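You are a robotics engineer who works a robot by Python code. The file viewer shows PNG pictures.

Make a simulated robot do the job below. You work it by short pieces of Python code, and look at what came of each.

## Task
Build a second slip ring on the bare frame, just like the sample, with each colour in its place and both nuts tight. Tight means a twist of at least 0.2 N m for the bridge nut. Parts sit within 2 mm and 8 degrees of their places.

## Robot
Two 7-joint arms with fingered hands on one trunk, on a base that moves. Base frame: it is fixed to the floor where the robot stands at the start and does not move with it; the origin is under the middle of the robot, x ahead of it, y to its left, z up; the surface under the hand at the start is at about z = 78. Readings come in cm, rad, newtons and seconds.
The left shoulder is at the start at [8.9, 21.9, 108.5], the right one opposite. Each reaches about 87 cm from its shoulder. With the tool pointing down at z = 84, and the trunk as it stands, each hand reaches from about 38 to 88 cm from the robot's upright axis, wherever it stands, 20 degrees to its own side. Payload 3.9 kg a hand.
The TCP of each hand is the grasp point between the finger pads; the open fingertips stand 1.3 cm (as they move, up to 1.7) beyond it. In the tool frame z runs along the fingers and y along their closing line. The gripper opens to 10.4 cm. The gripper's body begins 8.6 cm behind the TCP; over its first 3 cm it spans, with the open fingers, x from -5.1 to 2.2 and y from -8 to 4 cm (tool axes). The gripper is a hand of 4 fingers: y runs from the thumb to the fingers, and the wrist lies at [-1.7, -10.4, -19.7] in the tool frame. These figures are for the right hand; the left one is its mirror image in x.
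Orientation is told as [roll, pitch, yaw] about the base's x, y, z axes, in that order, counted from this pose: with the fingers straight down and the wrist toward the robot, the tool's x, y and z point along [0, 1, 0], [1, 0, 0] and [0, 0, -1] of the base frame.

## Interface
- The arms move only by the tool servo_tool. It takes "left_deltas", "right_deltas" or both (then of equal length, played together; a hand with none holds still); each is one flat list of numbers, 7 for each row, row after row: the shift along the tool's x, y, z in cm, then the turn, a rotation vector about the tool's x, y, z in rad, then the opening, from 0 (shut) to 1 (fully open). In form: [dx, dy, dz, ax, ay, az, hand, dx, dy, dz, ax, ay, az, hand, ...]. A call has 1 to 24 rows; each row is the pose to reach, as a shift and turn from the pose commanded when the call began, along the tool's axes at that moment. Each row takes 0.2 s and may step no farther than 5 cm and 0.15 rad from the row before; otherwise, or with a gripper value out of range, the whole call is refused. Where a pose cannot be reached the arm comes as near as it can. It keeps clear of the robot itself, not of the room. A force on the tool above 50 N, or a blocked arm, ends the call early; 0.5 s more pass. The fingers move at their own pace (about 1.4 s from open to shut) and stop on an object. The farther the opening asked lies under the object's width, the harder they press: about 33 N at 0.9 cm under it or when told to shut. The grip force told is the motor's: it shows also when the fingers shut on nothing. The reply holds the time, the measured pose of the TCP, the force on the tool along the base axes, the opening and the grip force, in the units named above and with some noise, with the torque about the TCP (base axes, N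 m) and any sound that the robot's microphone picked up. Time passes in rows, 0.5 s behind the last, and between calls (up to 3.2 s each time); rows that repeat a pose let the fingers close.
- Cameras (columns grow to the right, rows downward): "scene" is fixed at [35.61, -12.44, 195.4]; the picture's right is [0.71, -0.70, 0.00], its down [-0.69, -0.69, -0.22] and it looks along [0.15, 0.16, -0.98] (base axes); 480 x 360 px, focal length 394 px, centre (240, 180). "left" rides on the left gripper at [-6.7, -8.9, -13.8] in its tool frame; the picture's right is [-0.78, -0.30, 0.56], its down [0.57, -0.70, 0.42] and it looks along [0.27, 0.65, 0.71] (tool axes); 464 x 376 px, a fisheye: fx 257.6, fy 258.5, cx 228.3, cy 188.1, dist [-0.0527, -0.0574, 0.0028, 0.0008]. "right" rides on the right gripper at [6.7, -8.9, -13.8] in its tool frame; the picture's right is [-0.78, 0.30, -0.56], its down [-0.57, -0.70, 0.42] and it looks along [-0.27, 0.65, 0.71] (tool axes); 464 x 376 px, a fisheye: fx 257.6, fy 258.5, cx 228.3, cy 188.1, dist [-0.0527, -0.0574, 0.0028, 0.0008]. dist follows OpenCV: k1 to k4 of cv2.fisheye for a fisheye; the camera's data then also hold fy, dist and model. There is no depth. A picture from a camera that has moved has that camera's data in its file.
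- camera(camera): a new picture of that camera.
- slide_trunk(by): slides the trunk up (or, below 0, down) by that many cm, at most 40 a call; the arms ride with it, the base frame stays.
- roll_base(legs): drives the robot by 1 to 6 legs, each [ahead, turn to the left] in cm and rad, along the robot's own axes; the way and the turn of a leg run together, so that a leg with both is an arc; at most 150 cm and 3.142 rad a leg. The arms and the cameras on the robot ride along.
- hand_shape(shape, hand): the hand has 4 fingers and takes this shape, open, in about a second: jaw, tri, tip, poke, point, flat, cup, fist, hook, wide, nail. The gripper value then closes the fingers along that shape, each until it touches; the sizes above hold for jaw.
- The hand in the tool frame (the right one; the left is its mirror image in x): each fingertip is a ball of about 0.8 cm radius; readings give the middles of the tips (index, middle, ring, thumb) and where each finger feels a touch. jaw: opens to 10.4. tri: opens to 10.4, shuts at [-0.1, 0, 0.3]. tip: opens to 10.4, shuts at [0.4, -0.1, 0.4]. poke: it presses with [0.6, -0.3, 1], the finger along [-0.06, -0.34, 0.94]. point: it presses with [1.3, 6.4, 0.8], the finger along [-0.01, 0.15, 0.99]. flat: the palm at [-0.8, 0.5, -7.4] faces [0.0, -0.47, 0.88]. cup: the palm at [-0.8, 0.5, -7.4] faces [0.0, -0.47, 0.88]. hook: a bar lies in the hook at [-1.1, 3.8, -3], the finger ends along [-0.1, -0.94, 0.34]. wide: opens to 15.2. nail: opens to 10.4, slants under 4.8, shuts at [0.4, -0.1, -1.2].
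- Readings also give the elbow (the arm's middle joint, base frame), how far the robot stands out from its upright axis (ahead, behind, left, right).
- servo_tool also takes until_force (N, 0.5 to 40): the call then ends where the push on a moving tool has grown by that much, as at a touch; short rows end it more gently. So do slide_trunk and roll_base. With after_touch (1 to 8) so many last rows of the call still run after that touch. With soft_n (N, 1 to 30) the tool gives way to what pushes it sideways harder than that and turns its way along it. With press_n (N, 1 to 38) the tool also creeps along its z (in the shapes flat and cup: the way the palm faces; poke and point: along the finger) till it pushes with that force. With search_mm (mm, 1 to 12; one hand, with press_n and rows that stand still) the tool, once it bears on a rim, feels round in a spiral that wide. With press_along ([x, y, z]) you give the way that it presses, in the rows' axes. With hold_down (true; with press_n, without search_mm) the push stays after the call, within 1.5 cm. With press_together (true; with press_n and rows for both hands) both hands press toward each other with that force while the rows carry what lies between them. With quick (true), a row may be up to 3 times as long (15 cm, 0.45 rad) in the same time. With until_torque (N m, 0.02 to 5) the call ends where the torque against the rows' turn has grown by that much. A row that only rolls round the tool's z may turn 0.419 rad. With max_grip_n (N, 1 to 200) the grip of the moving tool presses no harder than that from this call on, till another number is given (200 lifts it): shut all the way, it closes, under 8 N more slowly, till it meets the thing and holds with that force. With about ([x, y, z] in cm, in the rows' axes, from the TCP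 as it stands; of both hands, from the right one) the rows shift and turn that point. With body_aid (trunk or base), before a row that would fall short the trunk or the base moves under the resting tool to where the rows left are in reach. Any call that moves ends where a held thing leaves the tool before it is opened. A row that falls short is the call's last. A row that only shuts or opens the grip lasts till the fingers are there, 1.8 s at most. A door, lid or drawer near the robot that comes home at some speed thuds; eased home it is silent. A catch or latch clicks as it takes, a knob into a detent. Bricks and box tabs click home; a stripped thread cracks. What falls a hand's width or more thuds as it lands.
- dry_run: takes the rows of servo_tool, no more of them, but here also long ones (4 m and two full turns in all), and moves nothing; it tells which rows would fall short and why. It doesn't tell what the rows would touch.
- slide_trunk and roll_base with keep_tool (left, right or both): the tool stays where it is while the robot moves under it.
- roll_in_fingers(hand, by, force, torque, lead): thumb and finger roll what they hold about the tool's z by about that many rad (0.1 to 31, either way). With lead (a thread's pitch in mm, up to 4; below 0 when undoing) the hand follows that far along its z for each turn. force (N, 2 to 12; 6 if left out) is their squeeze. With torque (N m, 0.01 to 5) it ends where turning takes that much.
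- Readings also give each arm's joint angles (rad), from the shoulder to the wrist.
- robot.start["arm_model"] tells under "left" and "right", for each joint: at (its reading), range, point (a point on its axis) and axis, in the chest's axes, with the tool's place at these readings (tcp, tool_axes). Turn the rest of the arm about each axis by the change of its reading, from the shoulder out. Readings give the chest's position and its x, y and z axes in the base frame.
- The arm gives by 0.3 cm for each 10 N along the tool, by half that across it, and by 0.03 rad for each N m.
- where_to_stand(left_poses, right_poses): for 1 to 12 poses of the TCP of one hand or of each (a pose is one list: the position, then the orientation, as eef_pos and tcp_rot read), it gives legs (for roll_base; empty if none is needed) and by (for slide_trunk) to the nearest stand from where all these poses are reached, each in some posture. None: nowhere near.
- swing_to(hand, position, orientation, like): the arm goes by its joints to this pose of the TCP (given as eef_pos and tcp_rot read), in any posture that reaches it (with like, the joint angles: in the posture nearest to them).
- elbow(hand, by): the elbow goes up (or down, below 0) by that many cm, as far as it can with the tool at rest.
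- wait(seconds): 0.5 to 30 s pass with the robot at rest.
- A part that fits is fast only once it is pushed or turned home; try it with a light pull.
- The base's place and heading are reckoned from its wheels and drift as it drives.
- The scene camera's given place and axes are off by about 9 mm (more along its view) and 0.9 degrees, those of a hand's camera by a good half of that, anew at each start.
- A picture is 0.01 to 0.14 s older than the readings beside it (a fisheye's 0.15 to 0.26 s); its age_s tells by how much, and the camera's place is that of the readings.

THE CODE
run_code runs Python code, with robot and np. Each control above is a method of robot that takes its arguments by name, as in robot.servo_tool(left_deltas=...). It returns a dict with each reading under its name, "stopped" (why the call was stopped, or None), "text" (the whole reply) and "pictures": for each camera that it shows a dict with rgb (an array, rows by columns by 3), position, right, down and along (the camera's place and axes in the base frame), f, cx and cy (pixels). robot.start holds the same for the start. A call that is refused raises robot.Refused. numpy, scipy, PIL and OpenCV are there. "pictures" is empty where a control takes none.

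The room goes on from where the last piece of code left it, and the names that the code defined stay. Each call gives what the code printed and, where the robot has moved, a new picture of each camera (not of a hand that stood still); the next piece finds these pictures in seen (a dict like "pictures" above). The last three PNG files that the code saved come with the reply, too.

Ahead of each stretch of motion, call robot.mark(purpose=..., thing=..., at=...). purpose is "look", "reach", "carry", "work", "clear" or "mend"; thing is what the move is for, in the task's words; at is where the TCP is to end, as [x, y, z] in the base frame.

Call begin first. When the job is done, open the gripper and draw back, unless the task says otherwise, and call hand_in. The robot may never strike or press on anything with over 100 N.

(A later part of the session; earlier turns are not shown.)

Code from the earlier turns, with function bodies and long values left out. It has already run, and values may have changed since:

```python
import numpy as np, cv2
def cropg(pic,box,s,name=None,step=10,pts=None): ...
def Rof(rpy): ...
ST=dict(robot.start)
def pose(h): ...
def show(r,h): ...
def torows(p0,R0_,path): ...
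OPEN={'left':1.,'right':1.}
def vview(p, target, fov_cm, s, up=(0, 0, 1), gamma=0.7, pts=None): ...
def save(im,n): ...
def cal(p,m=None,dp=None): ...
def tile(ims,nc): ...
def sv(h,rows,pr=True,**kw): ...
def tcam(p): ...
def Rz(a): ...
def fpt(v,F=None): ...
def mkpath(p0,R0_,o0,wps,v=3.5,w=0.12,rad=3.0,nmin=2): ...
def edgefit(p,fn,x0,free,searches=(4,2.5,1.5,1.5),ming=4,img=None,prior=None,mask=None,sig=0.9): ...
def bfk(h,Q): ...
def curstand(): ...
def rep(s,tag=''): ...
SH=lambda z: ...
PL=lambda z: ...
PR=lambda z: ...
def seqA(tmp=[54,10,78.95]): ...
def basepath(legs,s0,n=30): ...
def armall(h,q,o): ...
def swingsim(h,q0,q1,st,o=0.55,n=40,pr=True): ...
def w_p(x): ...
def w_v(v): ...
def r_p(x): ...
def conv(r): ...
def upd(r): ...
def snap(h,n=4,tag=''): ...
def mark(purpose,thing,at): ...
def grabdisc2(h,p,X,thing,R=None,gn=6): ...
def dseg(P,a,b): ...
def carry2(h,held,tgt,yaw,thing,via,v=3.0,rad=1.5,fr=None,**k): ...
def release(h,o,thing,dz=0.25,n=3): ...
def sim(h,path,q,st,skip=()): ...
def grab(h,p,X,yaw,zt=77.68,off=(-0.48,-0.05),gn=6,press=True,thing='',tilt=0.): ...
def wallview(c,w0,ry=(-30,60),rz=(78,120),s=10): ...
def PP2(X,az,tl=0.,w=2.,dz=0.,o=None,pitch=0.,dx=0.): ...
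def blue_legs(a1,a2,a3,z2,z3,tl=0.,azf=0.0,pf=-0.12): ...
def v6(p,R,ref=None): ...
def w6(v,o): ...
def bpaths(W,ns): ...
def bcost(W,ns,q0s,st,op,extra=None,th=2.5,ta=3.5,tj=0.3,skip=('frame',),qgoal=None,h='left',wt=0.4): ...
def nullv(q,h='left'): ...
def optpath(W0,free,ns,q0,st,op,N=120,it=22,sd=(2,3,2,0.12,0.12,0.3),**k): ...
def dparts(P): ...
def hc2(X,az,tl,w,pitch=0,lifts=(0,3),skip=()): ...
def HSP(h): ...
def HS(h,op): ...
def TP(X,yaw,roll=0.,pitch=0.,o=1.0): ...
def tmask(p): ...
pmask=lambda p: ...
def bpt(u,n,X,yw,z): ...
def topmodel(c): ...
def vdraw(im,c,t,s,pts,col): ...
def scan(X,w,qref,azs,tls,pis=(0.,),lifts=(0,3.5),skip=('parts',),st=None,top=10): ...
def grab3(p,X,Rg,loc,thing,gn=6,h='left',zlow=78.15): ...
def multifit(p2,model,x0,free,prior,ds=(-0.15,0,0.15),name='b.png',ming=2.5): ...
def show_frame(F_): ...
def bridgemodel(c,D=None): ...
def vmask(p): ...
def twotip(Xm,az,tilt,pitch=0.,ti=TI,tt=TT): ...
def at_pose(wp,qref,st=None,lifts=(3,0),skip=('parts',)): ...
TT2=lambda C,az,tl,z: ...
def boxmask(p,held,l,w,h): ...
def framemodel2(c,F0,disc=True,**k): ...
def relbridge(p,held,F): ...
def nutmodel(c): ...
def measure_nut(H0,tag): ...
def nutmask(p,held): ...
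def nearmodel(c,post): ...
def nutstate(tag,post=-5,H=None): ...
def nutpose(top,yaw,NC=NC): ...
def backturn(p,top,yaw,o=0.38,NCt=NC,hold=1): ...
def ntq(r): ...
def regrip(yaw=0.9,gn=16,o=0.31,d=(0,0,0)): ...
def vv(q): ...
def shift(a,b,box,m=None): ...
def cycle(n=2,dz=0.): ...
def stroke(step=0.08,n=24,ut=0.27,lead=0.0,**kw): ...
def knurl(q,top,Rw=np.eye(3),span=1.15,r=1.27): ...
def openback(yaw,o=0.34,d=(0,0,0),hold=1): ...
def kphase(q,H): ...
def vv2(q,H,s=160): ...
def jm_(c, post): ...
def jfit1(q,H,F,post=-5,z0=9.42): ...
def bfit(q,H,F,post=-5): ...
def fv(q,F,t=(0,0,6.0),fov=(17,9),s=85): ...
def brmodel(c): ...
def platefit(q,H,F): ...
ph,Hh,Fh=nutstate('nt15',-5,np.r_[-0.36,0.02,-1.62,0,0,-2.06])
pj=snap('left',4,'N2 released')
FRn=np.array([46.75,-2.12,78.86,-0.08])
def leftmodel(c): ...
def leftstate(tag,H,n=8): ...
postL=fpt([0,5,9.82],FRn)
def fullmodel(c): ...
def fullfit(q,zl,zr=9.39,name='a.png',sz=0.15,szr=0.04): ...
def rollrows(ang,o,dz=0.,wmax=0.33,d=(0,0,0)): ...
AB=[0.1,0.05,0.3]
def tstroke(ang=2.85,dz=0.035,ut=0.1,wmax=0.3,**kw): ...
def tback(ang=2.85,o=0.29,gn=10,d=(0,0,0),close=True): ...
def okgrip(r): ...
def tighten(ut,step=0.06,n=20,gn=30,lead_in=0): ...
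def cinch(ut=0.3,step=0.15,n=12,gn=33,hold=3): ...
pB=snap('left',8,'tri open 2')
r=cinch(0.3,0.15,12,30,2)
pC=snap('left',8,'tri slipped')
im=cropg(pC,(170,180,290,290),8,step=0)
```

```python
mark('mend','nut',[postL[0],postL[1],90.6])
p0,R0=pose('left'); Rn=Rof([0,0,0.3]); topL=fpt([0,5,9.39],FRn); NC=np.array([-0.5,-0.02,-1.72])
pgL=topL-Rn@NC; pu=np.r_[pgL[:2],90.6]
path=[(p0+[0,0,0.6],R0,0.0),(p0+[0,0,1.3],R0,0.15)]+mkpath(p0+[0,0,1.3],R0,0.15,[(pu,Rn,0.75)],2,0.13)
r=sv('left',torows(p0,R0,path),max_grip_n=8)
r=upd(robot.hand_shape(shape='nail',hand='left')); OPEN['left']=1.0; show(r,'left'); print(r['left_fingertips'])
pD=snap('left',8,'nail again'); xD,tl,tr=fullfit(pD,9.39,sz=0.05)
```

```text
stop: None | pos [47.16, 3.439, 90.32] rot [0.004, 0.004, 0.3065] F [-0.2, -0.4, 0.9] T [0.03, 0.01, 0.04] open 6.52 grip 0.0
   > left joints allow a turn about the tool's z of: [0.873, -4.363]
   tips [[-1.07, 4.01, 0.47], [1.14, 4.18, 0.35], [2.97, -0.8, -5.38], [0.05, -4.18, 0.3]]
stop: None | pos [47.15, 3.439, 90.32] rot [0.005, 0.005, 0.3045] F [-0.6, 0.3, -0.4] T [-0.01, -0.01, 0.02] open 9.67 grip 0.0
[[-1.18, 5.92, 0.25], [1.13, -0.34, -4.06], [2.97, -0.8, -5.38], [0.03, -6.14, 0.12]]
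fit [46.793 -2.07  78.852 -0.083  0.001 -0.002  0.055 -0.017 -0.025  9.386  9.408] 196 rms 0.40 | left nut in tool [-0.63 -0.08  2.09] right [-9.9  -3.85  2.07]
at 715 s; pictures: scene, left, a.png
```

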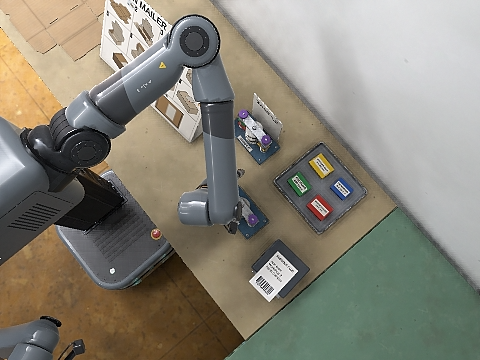

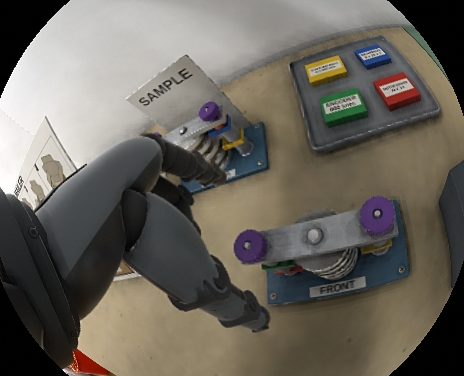

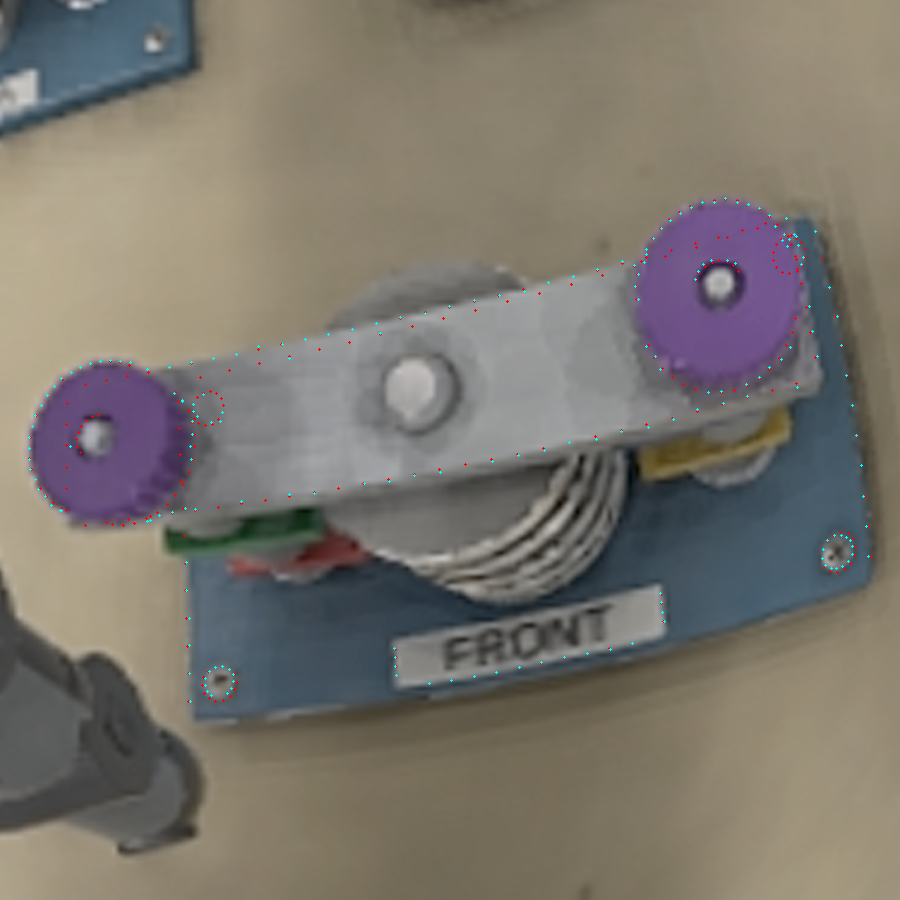

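```python
NCp=np.array([-0.46,-0.02,-1.72]); d=tl-NCp; print(d)
mark('work','nut',pose('left')[0]+pose('left')[1]@d)
rows=[]
for a,o in ((0.02,0.8),(0.06,0.6),(0.12,0.42),(0.2,0.35),(0.35,0.35),(0.55,0.35),(0.75,0.35),(0.9,0.35),(0.98,0.35),(1,0.35)): rows+=[d[0]*min(1,3*a),d[1]*min(1,3*a),d[2]*a,0,0,0,o]
r=sv('left',rows,until_force=5)
AB=[-0.52,-0.15,-1.3]
pE=snap('left',8,'nail at left'); xE,tl,tr=fullfit(pE,9.39,sz=0.02)
```

```text
[-0.17156395 -0.06264726  3.80723248]
stop: None | pos [46.922, 3.315, 86.69] rot [0.005, 0.005, 0.3045] F [0.1, -0.2, -0.4] T [0.07, -0.01, 0.0] open 3.68 grip 0.0
   > left joints allow a turn about the tool's z of: [3.491, -3.84]
   tips [[-1.03, 2.52, -1.19], [1.13, -0.31, -4.58], [2.97, -0.8, -5.38], [-0.07, -2.69, -1.24]]
fit [46.74  -2.217 78.778 -0.082  0.001 -0.003  0.041 -0.013 -0.025  9.389  9.391] 202 rms 0.40 | left nut in tool [-0.49  0.01 -1.66] right [-9.76 -3.76 -1.71]
at 719 s; pictures: scene, left, a.png
```

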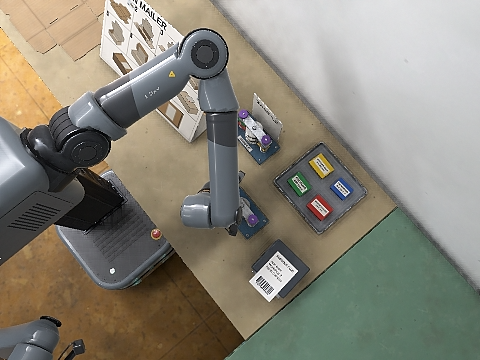

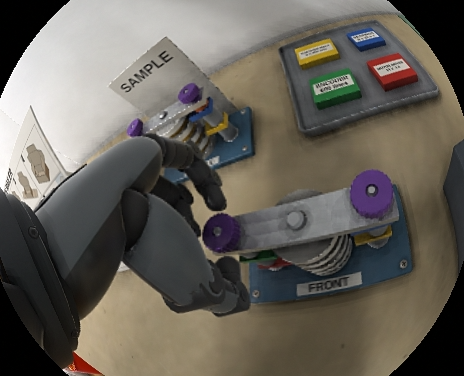

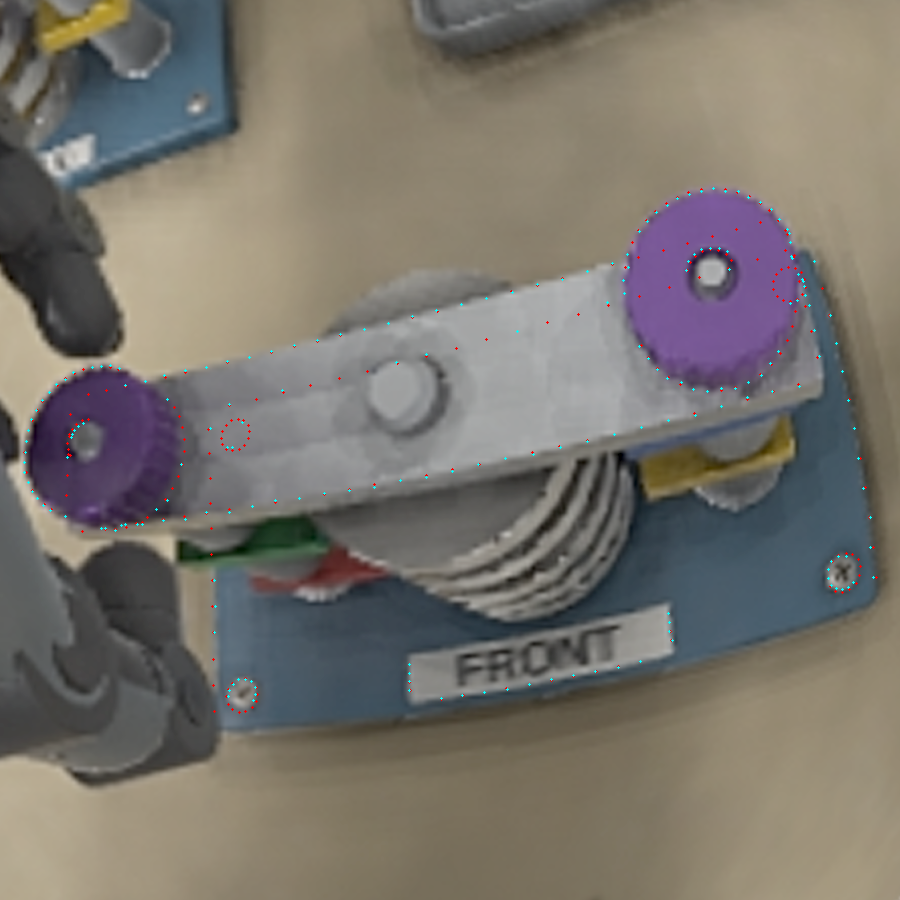

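```python
def cinch(ut=0.3,step=0.1,n=7,gn=40,hold=4,d=(0,0,0)):
    y0=ST['left_tcp_rot'][2]; rows=[*d,0,0,0,0]*hold
    for i in range(1,n+1): rows+=[*d,0,0,step*i,0]
    r=sv('left',rows,about=AB,until_torque=ut,max_grip_n=gn)
    print('t',r['time'],'turned %.2f'%((y0-r['left_tcp_rot'][2]+1)%(2*np.pi)-1),'torque %.3f'%ntq(r)); return r
r=cinch(0.3,0.1,7,d=(0,0.02,0.1))
```

```text
stop: None | pos [47.041, 2.807, 86.41] rot [-0.002, 0.0, -0.3985] F [-8.3, -8.9, -0.1] T [0.11, -0.17, 0.09] open 1.48 grip 33.0
   > left_touch: [[-0.63, 1.0, -1.17], -, -, [-0.07, -1.07, -1.37]]
   > left joints allow a turn about the tool's z of: [2.793, -4.538]
   tips [[-0.78, 1.27, -1.42], [1.08, -0.25, -5.69], [3.02, -0.49, -6.36], [-0.2, -1.3, -1.34]]
t 721.7 turned 0.70 torque 0.095
at 722 s; pictures: scene, left
```

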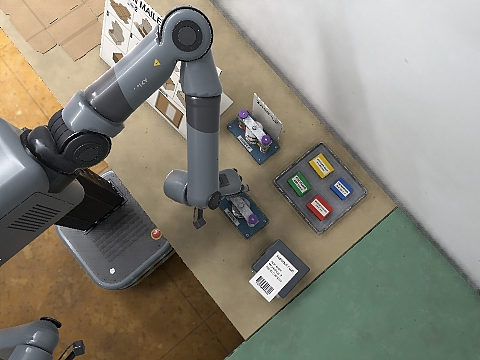

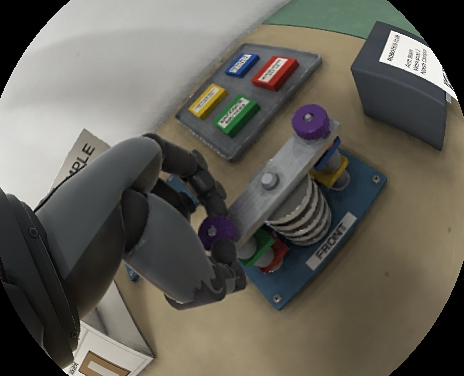

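```python
ST['left_tcp_rot'][2]=0.3045-0.7
r=openback(0.3045,o=0.35,d=(0,0,-0.05),hold=2)
pF=snap('left',16,'nail at left 2'); xF,tl,tr=fullfit(pF,9.39,sz=0.05,name=None)
def nutview(q,x,y,z,s=150,fov=3.4): return vview(cal(q),fpt([0,y,z-0.5],x[:4]),(fov,fov),s,gamma=1.)
def enh(im,k=700):
    g=np.log(im.astype(float).sum(2)+10); g=cv2.GaussianBlur(g,(0,0),2.5)-cv2.GaussianBlur(g,(0,0),22); return np.repeat(np.clip(128+g*k,0,255).astype(np.uint8)[...,None],3,2)
gam=lambda im:(255*(im/255.)**0.5).astype(np.uint8)
V=[nutview(q,x,5,9.39) for q,x in ((pE,xE),(pF,xF))]
save(tile([enh(v) for v in V]+[gam(v) for v in V],2),'a.png')
```

```text
stop: None | pos [47.193, 3.219, 86.57] rot [0.007, 0.002, 0.3095] F [0.6, -0.3, -0.9] T [-0.04, 0.01, 0.02] open 3.67 grip 0.1
   > left_mean force: [-0.13, -0.26, 0.42]
   > right_mean force: [0.14, 0.11, -0.05]
   > left joints allow a turn about the tool's z of: [3.491, -3.84]
   tips [[-0.97, 2.48, -1.21], [1.09, -0.37, -4.59], [2.93, -0.71, -5.42], [-0.04, -2.67, -1.31]]
fit [46.851 -2.238 78.823 -0.082  0.003 -0.002  0.047 -0.019 -0.025  9.39   9.39 ] 192 rms 0.40 | left nut in tool [-0.55 -0.07 -1.77] right [-9.79 -3.9  -1.85]
at 725 s; pictures: scene, left, a.png
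```

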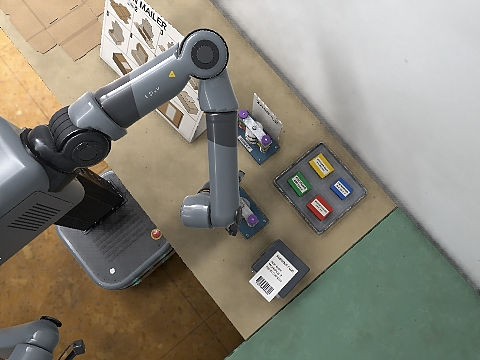

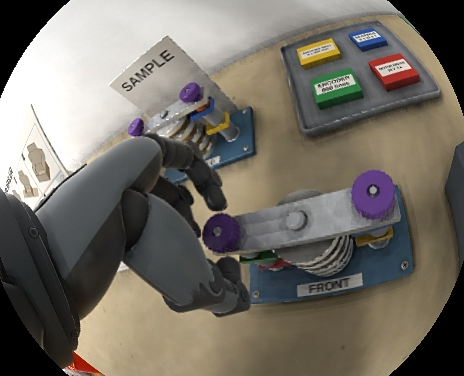

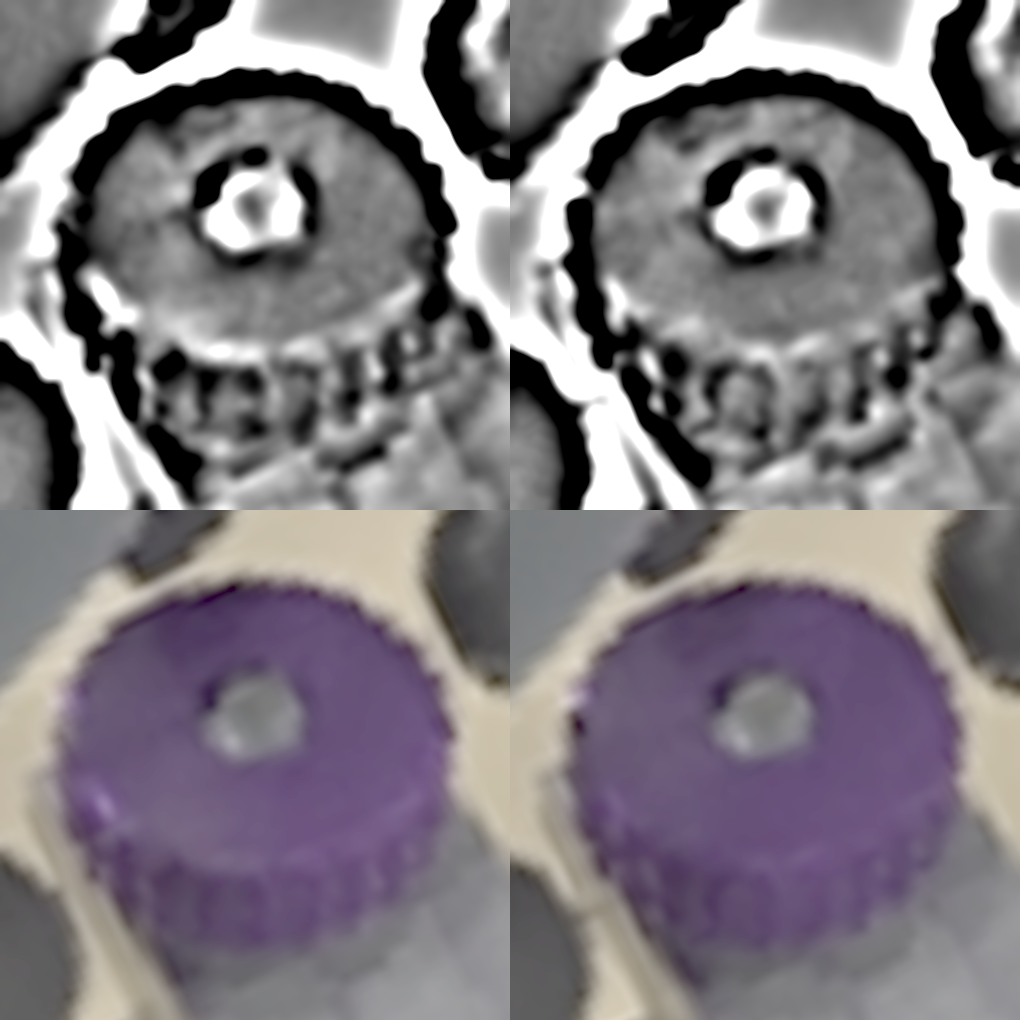

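```python
AB=[-0.5,-0.15,-1.3]
r=cinch(0.27,0.08,5,hold=8,d=(-0.1,-0.03,0.0))
```

```text
stop: stopped in row 13 (left hand): the torque grew by the amount asked; the commanded pose is now the measured one | pos [47.292, 3.321, 86.58] rot [0.007, 0.005, 0.0225] F [-2.3, 0.3, -0.7] T [0.05, -0.04, 0.25] open 1.57 grip 33.0
   > left_touch: [[-0.84, 1.11, -1.34], -, -, [-0.2, -1.32, -1.41]]
   > left joints allow a turn about the tool's z of: [3.316, -4.014]
   > stopped in row 13 (left hand): the torque grew by the amount asked; the commanded pose is now the measured one
   tips [[-0.8, 1.5, -1.3], [1.06, -0.32, -5.7], [2.98, -0.58, -6.43], [-0.13, -1.56, -1.47]]
t 727.9 turned 0.29 torque 0.262
at 728 s; pictures: scene, left
```

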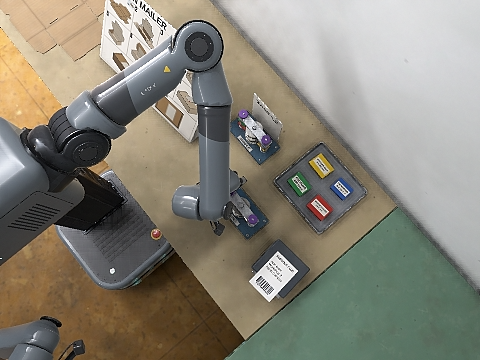

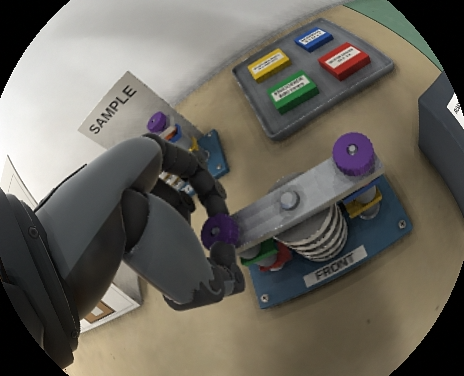

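```python
mark('clear','nut',pose('left')[0]+[0,0,2.4])
r=sv('left',[0,0,0,0,0,0,0.36]*2,pr=False)
pG=snap('left',8,'left tight'); xG,tl,tr=fullfit(pG,9.39,sz=0.03,name=None)
topR=fpt([0,-5,9.39],xG[:4]); Rn=Rof([0,0,0.3]); NCp=np.array([-0.43,-0.04,-1.72]); pgR=topR-Rn@NCp
p0,R0=pG['pos'],pG['R']
path=[(p0+[0,0,z],R0,0.36) for z in (0.7,1.7)]+mkpath(p0+[0,0,1.7],R0,0.36,[(p0+[0,-0.8,2.7],R0,0.36),(pgR+[0,0.5,2.7],Rn,0.36),(pgR+[0,0,1.8],Rn,0.36)],2.6,0.1,0.8)+[(pgR+[0,0,z],Rn,0.36) for z in (1.2,0.6,0.15,0,0)]
s4=sim('left',path,ST['left_joint angles'],curstand(),('frame',)); rep(s4,'over')
tips=np.array([[-1.0,2.5,-1.2],[0,-2.7,-1.25]])
def nutclear(p,R):
    T=(tips@R.T+p-xG[:3])@Rz(xG[3]); out=[]
    for y,rr,zt in ((5,1.27,9.4),(-5,1.27,9.4),(0,0.6,8.8)): out.append(np.hypot(np.maximum(np.hypot(T[:,0],T[:,1]-y)-rr,0),np.maximum(T[:,2]-zt,0)).min()-0.8)
    return round(min(out),2)
print([nutclear(p,R) for p,R,o in path])
assert min(nutclear(p,R) for p,R,o in path)>0.25 and s4['err']<0.05
mark('reach','nut',pgR)
r=sv('left',torows(p0,R0,path))
pI=snap('left',8,'nail at right'); xI,tl,tr=fullfit(pI,9.39,sz=0.03)
```

```text
fit [46.672 -2.376 78.759 -0.081  0.002 -0.002  0.054 -0.005 -0.022  9.392  9.39 ] 192 rms 0.43 | left nut in tool [-0.49 -0.09 -1.78] right [-10.44  -1.03  -1.85]
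over         n14 err 0.00 jm 0.19(j6) step 0.10 hand {'posts': 1.5} arm {} self 18 [ 0.58  1.45 -0.89  1.88 -2.11  1.8  -0.62] [ 57.  16. 119.]
[np.float64(0.57), np.float64(0.95), np.float64(1.62), np.float64(2.61), np.float64(2.61), np.float64(2.38), np.float64(1.81), np.float64(1.34), np.float64(1.04), np.float64(0.69), np.float64(0.54), np.float64(0.53), np.float64(0.53), np.float64(0.53)]
stop: None | pos [46.268, -6.788, 86.73] rot [-0.002, -0.002, 0.2965] F [0.3, 0.3, 0.1] T [-0.03, 0.0, 0.0] open 3.7 grip 0.0
   > left joints allow a turn about the tool's z of: [1.92, -4.014]
   tips [[-1.01, 2.46, -1.11], [1.12, -0.47, -4.59], [3.07, -0.7, -5.43], [-0.16, -2.73, -1.32]]
fit [46.744 -2.003 78.69  -0.081  0.002  0.002  0.049 -0.009 -0.012  9.393  9.39 ] 83 rms 0.43 | left nut in tool [ 8.94  3.75 -1.57] right [-0.34  0.04 -1.57]
at 733 s; pictures: scene, left, a.png
```

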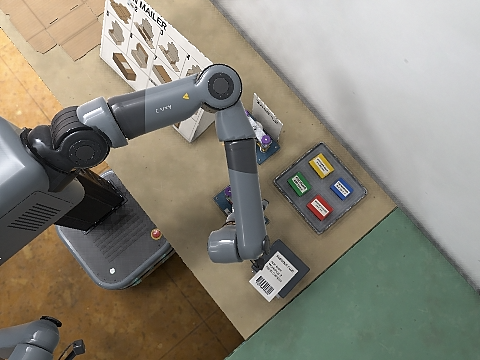

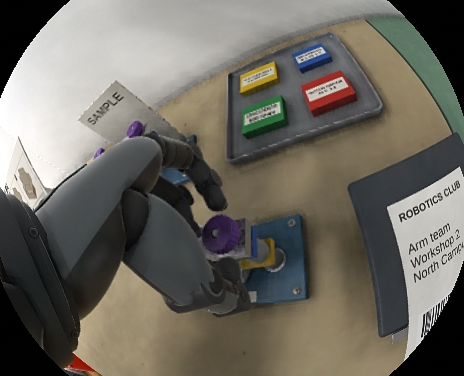

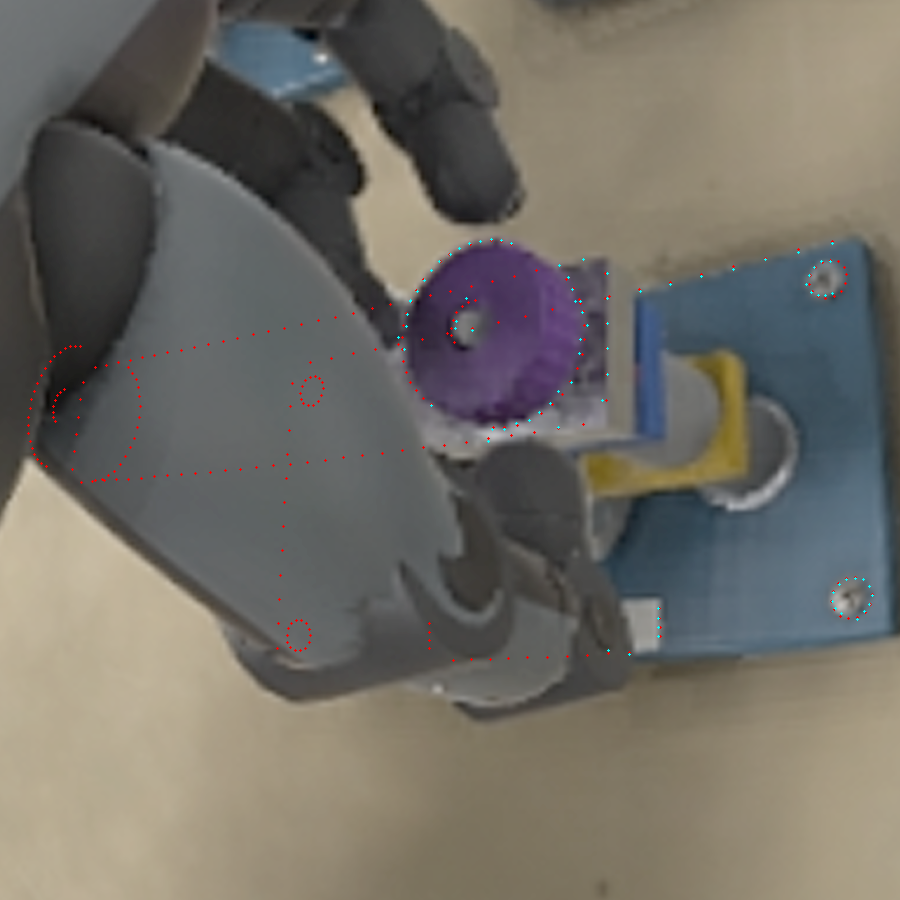

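```python
mark('work','nut',pose('left')[0]-[0,0,0.14])
r=cinch(0.27,0.08,6,hold=8,d=(0.08,0.05,0.14))
```

```text
stop: None | pos [47.869, -6.22, 86.46] rot [-0.002, -0.007, -0.1635] F [22.6, 8.2, 1.7] T [-0.17, 0.25, 0.11] open 0.02 grip 33.0
   > left_touch: [[-0.72, -0.14, -1.12], -, -, [-0.12, -0.13, -1.66]]
   > left joints allow a turn about the tool's z of: [1.396, -4.538]
   tips [[-0.68, 0.03, -1.38], [1.09, -0.33, -5.74], [3.04, -0.41, -6.41], [0.29, 0.45, -2.06]]
t 736.2 turned 0.46 torque 0.024
at 736 s; pictures: scene, right, left
```

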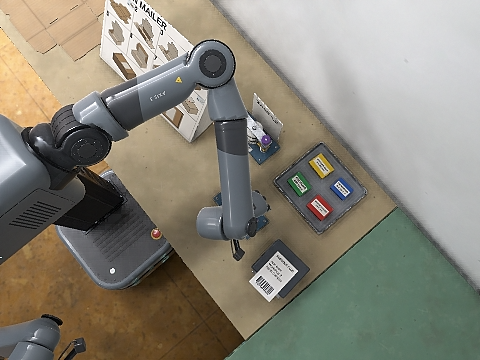

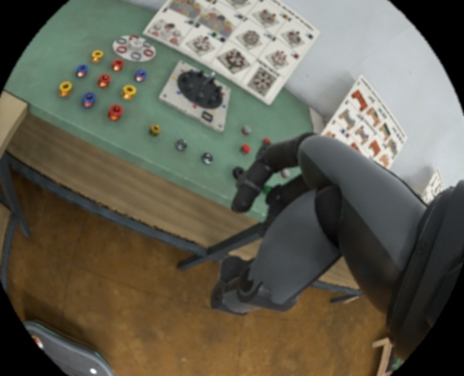

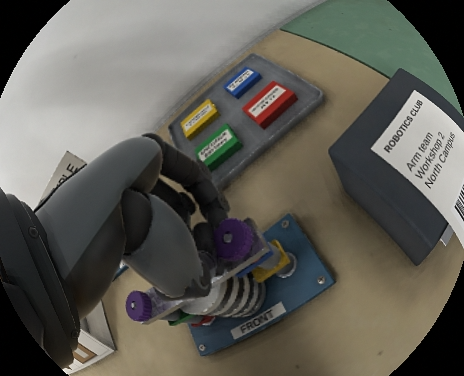

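```python
pJ=snap('left',4,'slipped right')
p0,R0=pose('left'); mark('mend','nut',p0+[0.2,0.1,2.6])
w=lambda v:list(R0.T@np.array(v))
rows=w([0.8,0.35,0])+[0,0,0,0]+w([1.45,0.7,0.1])+[0,0,0,0]+w([1.6,0.75,0.9])+[0,0,0,0]+w([1.55,0.7,1.9])+[0,0,0,0]+w([1.2,0.5,2.7])+[0,0,0,0.1]+w([0.5,0.2,3.0])+[0,0,0,0.3]+w([0,0,3.0])+[0,0,0,0.36]+w([0,0,3.0])+[0,0,0,0.36]
r=sv('left',rows,max_grip_n=6)
pK=snap('left',8,'after slip'); xK,tl,tr=fullfit(pK,9.39,sz=0.03)
```

```text
stop: None | pos [46.568, -6.763, 89.58] rot [-0.006, -0.001, -0.1765] F [0.4, 0.0, -0.6] T [0.0, -0.02, -0.01] open 3.7 grip 0.1
   > left joints allow a turn about the tool's z of: [1.396, -4.363]
   tips [[-1.0, 2.5, -1.24], [1.05, -0.45, -4.63], [3.03, -0.68, -5.49], [-0.09, -2.67, -1.3]]
fit [46.912 -2.29  78.758 -0.082  0.002  0.     0.043 -0.003 -0.016  9.389  9.39 ] 111 rms 0.42 | left nut in tool [ 9.51 -1.05  1.28] right [-0.44 -0.09  1.3 ]
at 738 s; pictures: scene, right, left, a.png
```

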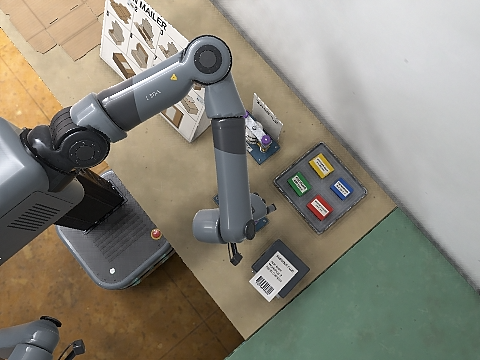

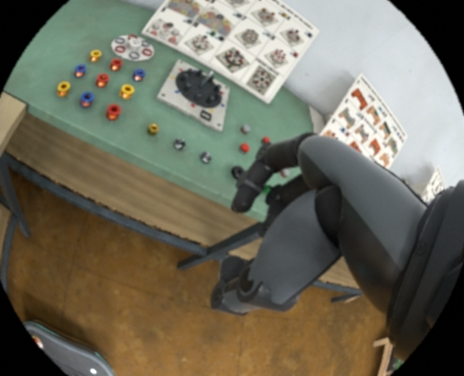

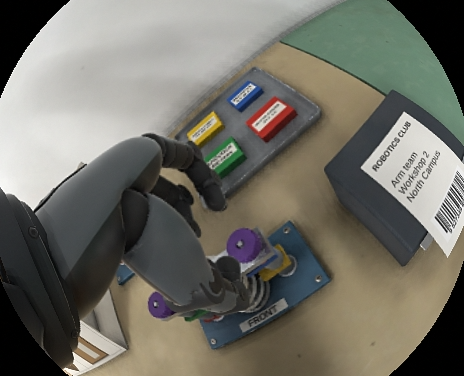

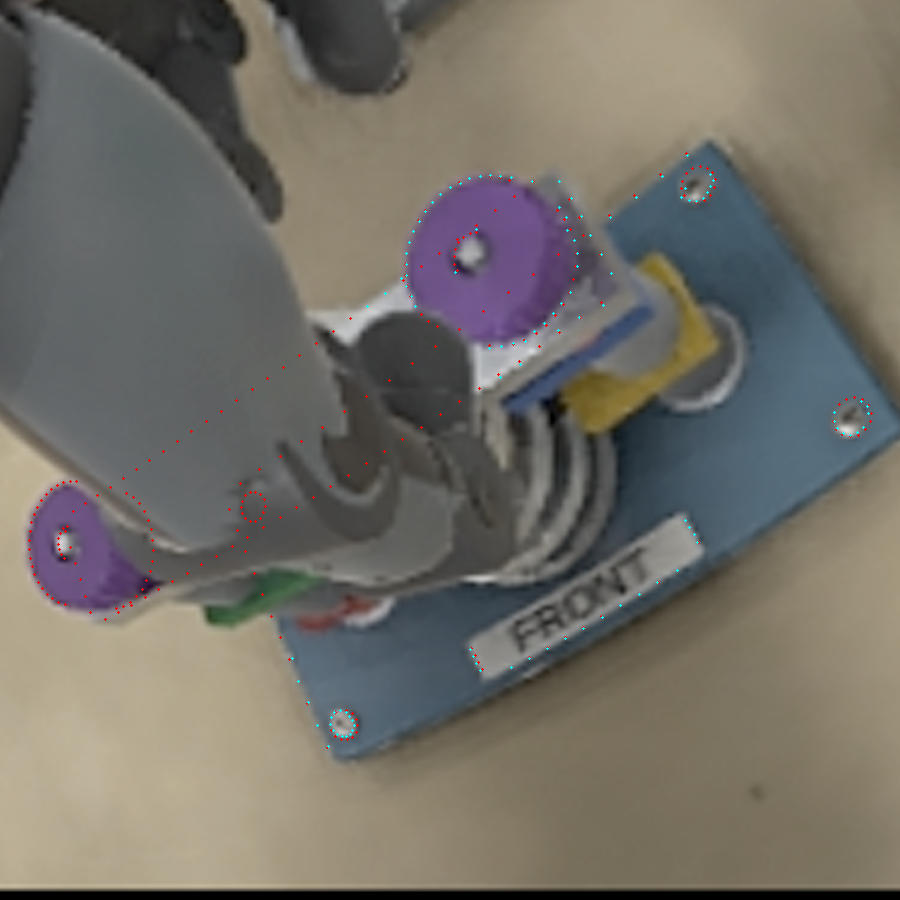

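```python
d=tr-np.array([-0.37,0.0,-1.73]); print(d)
mark('mend','nut',pose('left')[0]+pose('left')[1]@d)
rows=[]
for a in (0.15,0.4,0.65,0.85,0.97,1,1): rows+=[d[0]*min(1,2.5*a),d[1]*min(1,2.5*a),d[2]*a,0,0,0,0.34]
r=sv('left',rows)
pL=snap('left',16,'nail at right 2'); xL2,tl,tr=fullfit(pL,9.39,sz=0.03,name=None)
def nutxy(q,z):
    tc=tcam(q); x,i=edgefit(tc,nutmodel(tc),np.r_[-0.38,0.0,z,0,0,0],(0,1),mask=tmask(q),searches=(3,2,1.5,1.2),ming=2.5); return x[:2].round(3)
for nm,q in (('right ok (then +0.02,0,+0.08)',ph),('left ok (then -0.1,-0.03,0)',pF),('left bad (0,0.02,0.1)',pE),('right bad (0.08,0.05,0.14)',pI),('now',pL)):
    print(nm,'xy at z=-1.7',nutxy(q,-1.7),'TCP z',q['read'][2],q['pos'][2].round(2),q['tips'][[0,3]].tolist())
```

```text
[-0.07310893 -0.08851757  3.03273432]
stop: None | pos [46.59, -6.873, 86.46] rot [-0.003, -0.001, -0.1795] F [0.7, -0.2, 0.4] T [0.0, 0.02, -0.01] open 3.62 grip 0.1
   > left joints allow a turn about the tool's z of: [1.396, -4.538]
   tips [[-0.99, 2.53, -1.21], [1.05, -0.45, -4.63], [3.03, -0.68, -5.49], [-0.13, -2.65, -1.28]]
fit [46.881 -2.23  78.728 -0.082  0.001  0.001  0.047 -0.021 -0.016  9.397  9.39 ] 96 rms 0.41 | left nut in tool [ 9.62 -0.95 -1.84] right [-0.33  0.01 -1.82]
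right ok (then +0.02,0,+0.08) xy at z=-1.7 [-0.412 -0.02 ] TCP z 86.62 86.53 [[-1.07, 2.5, -1.25], [0.0, -2.72, -1.24]]
left ok (then -0.1,-0.03,0) xy at z=-1.7 [-0.488 -0.004] TCP z 86.57 86.45 [[-0.97, 2.48, -1.21], [-0.04, -2.67, -1.31]]
left bad (0,0.02,0.1) xy at z=-1.7 [-0.521 -0.017] TCP z 86.69 86.51 [[-1.03, 2.52, -1.19], [-0.07, -2.69, -1.24]]
right bad (0.08,0.05,0.14) xy at z=-1.7 [-0.334 -0.026] TCP z 86.73 86.51 [[-1.01, 2.46, -1.11], [-0.16, -2.73, -1.32]]
now xy at z=-1.7 [-0.249  0.09 ] TCP z 86.46 86.31 [[-0.99, 2.53, -1.21], [-0.13, -2.65, -1.28]]
at 740 s; pictures: scene, left
```

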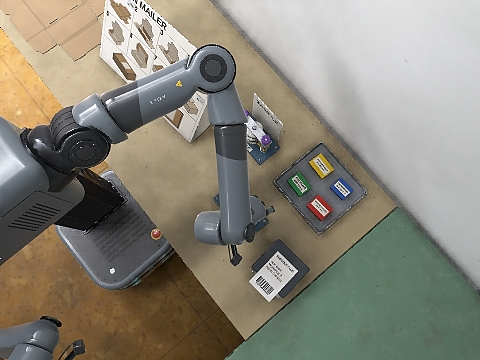

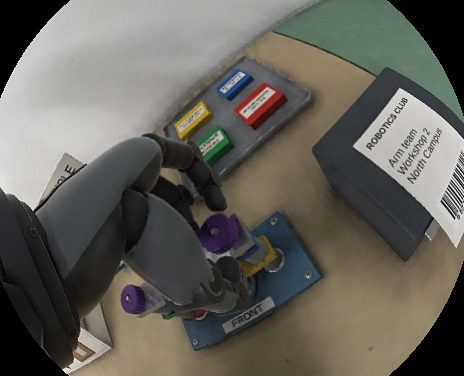

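```python
mark('work','nut',pose('left')[0])
r=cinch(0.27,0.08,4,hold=7,d=(0.1,0.0,0.0))
```

```text
stop: None | pos [46.786, -6.669, 86.33] rot [-0.001, -0.005, -0.4945] F [2.6, 6.7, 2.4] T [-0.11, 0.01, 0.16] open 1.29 grip 33.6
   > left_touch: [[-0.72, 1.03, -1.23], -, -, [-0.12, -0.98, -1.33]]
   > left joints allow a turn about the tool's z of: [1.047, -4.887]
   tips [[-0.81, 1.21, -1.46], [1.13, -0.33, -5.34], [3.03, -0.66, -6.09], [0.14, -1.29, -1.5]]
t 742.7 turned 0.31 torque 0.176
at 743 s; pictures: scene, left
```

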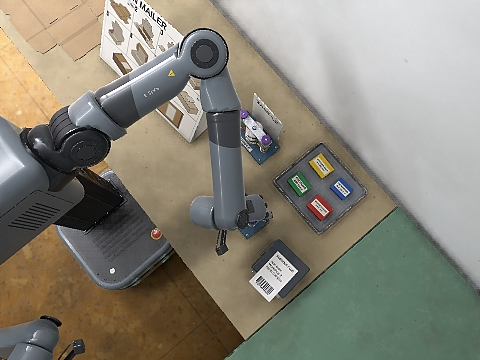

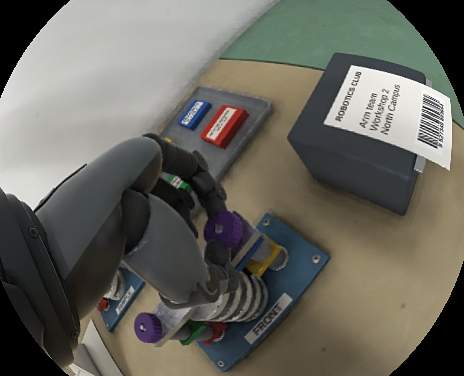

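```python
pM0=snap('left',8,'right cinch 2 held')
ST['left_tcp_rot'][2]=-0.1795-0.32
r=openback(-0.1795,o=0.34,d=(-0.1,0,0),hold=2)
pM=snap('left',16,'nail at right 3'); xM,tl,tr=fullfit(pM,9.39,sz=0.03,name=None)
print(nutxy(pM,-1.82),nutxy(pL,-1.82),nutxy(pM0,-1.82),nutxy(ph,-1.65))
def nv(q,z): xy=nutxy(q,z); return vview(cal(q),q['pos']+q['R']@np.r_[xy,z+0.5],(3.4,3.4),130,gamma=1.)
V=[nv(ph,-1.65),nv(pL,-1.82),nv(pM,-1.82)]
save(tile([enh(v) for v in V]+[gam(v) for v in V],3),'a.png')
print([kphase(q,np.r_[nutxy(q,z),z]) for q,z in ((ph,-1.65),(pj,-1.7),(pI,-1.6),(pL,-1.82),(pM,-1.82))])
print([kphase(q,np.r_[nutxy(q,z),z]) for q,z in ((pE,-1.66),(pF,-1.77),(pG,-1.78))])
```

```text
stop: None | pos [46.447, -6.675, 86.51] rot [-0.001, -0.004, -0.1835] F [0.2, 0.1, 0.2] T [-0.01, 0.0, 0.0] open 3.61 grip 0.1
   > left_mean force: [0.29, -0.05, 0.23]
   > right_mean force: [-0.17, 0.29, -0.02]
   > left joints allow a turn about the tool's z of: [1.396, -4.538]
   tips [[-0.93, 2.49, -1.18], [1.12, -0.37, -4.65], [3.03, -0.72, -5.54], [0.05, -2.73, -1.36]]
fit [46.834 -2.093 78.913 -0.08   0.002  0.002  0.06  -0.008 -0.009  9.4    9.39 ] 94 rms 0.43 | left nut in tool [ 9.63 -0.89 -1.7 ] right [-0.32  0.12 -1.73]
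[-0.374  0.063] [-0.302  0.004] [-0.732  0.071] [-0.389  0.015]
[(0.07, 0.021), (-0.48, 0.022), (-0.29, 0.018), (0.28, 0.026), (0.19, 0.022)]
[(-0.16, 0.03), (-0.2, 0.029), (-0.49, 0.017)]
at 746 s; pictures: scene, left, a.png
```

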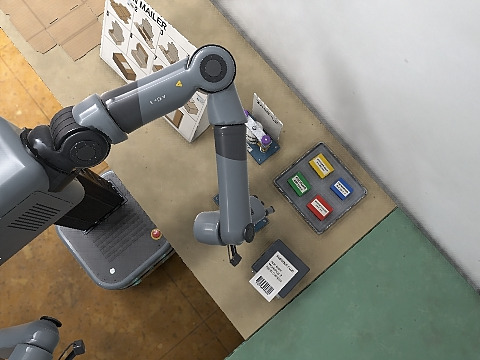

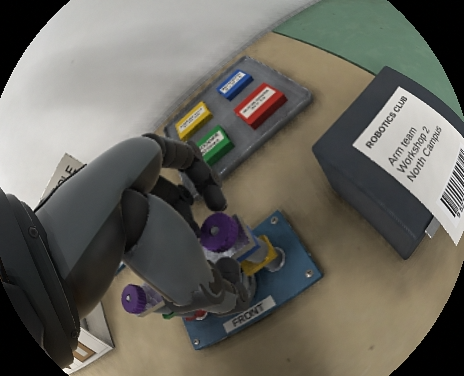

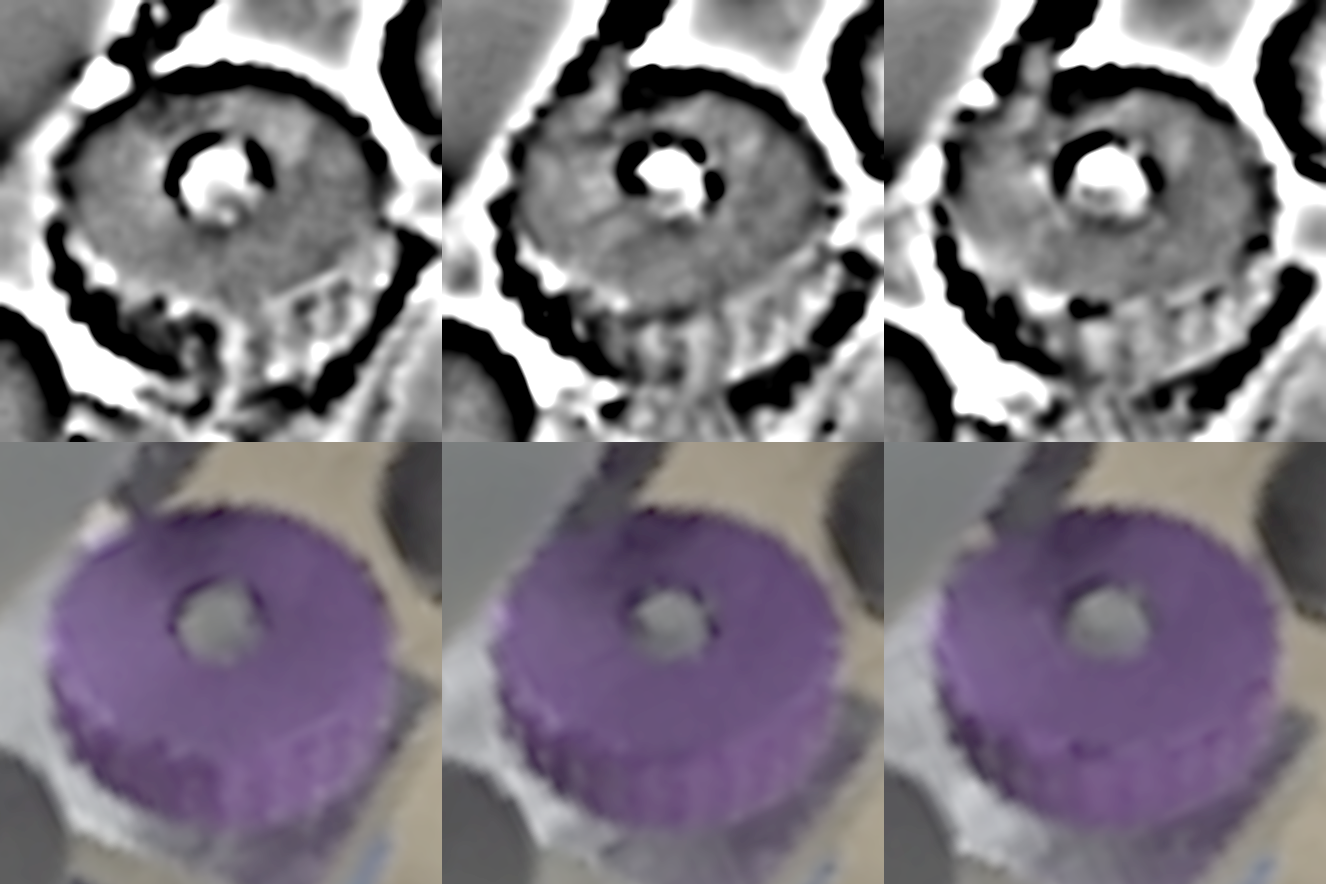

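```python
def cinch(ut=0.3,step=0.1,n=7,gn=40,hold=4,d=(0,0,0),**kw):
    y0=ST['left_tcp_rot'][2]; rows=[*d,0,0,0,0]*hold
    for i in range(1,n+1): rows+=[*d,0,0,step*i,0]
    r=sv('left',rows,about=AB,until_torque=ut,max_grip_n=gn,**kw)
    print('t',r['time'],'turned %.2f'%((y0-r['left_tcp_rot'][2]+1)%(2*np.pi)-1),'torque %.3f'%ntq(r)); return r
try: r=cinch(0.27,0.14,5,hold=6,d=(0.03,0.1,0.07),until_force=12)
except robot.Refused as e: print('refused',e)
```

```text
stop: stopped in row 11 (left hand): the force on the tool changed by as much as was asked; the commanded pose now lies on the row's line, as far along as the tool got | pos [48.3, -7.443, 86.46] rot [0.002, -0.01, -0.8265] F [17.3, -9.7, 0.5] T [0.07, 0.24, 0.09] open 0.0 grip 32.5
   > left_touch: [[-0.78, -0.2, -1.07], -, -, [-0.13, -1.71, -2.05]]
   > left joints allow a turn about the tool's z of: [0.698, -5.236]
   > stopped in row 11 (left hand): the force on the tool changed by as much as was asked; the commanded pose now lies on the row's line, as far along as the tool got
   tips [[-0.65, -0.16, -1.49], [1.11, -0.3, -5.83], [2.91, -0.46, -6.44], [0.22, 0.52, -1.85]]
t 748.9 turned 0.64 torque 0.005
at 749 s; pictures: scene, right, left
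```

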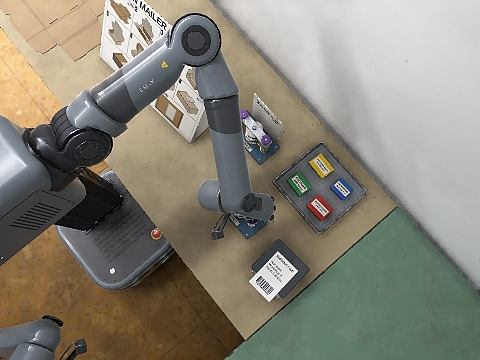

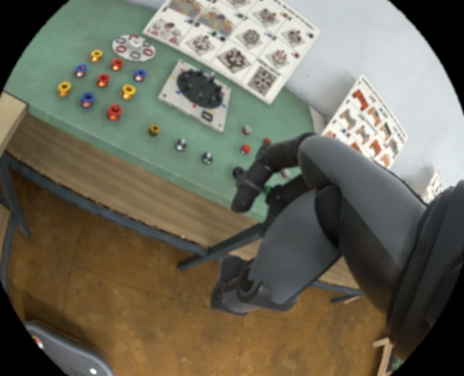

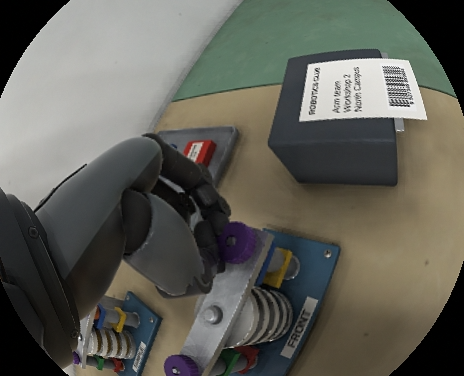

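```python
pN2=snap('left',8,'slipped right 2')
p0,R0=pose('left'); mark('mend','nut',[46.5,-6.8,89.5])
w=lambda v:list(R0.T@np.array(v))
rz=lambda a:[0,0,a]
rows=w([0.7,-0.3,0.2])+[0,0,0,0]+w([1.45,-0.6,0.5])+[0,0,0,0]+w([1.6,-0.65,1.2])+[0,0,0,0]+w([1.5,-0.6,2.1])+[0,0,0,0]+w([1.0,-0.3,2.8])+rz(-0.12)+[0.1]+w([0.4,0,3.0])+rz(-0.25)+[0.3]+w([-0.1,0.2,3.0])+rz(-0.38)+[0.35]+w([-0.2,0.25,3.0])+rz(-0.5)+[0.35]+w([-0.2,0.25,3.0])+rz(-0.58)+[0.35]+w([-0.2,0.25,3.0])+rz(-0.58)+[0.35]
r=sv('left',rows,max_grip_n=6)
pO2=snap('left',16,'after slip 2'); xO2,tl,tr=fullfit(pO2,9.39,sz=0.03)
save(tile([gam(vview(cal(q),q['pos']+q['R']@np.array(t),(7,7),90,gamma=1.)) for q,t in ((pM0,[-0.6,0,-1.3]),(pN2,[-0.8,-0.8,-1.3]))],2),'b.png')
```

```text
stop: None | pos [46.987, -6.706, 89.54] rot [-0.002, -0.011, -0.2535] F [0.3, -0.5, 0.1] T [0.02, 0.0, -0.01] open 3.59 grip 0.1
   > left joints allow a turn about the tool's z of: [1.222, -4.538]
   tips [[-0.9, 2.46, -1.11], [1.07, -0.26, -4.55], [3.03, -0.72, -5.35], [0.06, -2.71, -1.26]]
fit [46.733 -2.113 78.705 -0.082  0.002  0.002  0.057  0.008 -0.011  9.39   9.39 ] 109 rms 0.41 | left nut in tool [ 9.3  -2.28  1.2 ] right [-0.55 -0.59  1.2 ]
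at 751 s; pictures: scene, left, a.png, b.png
```

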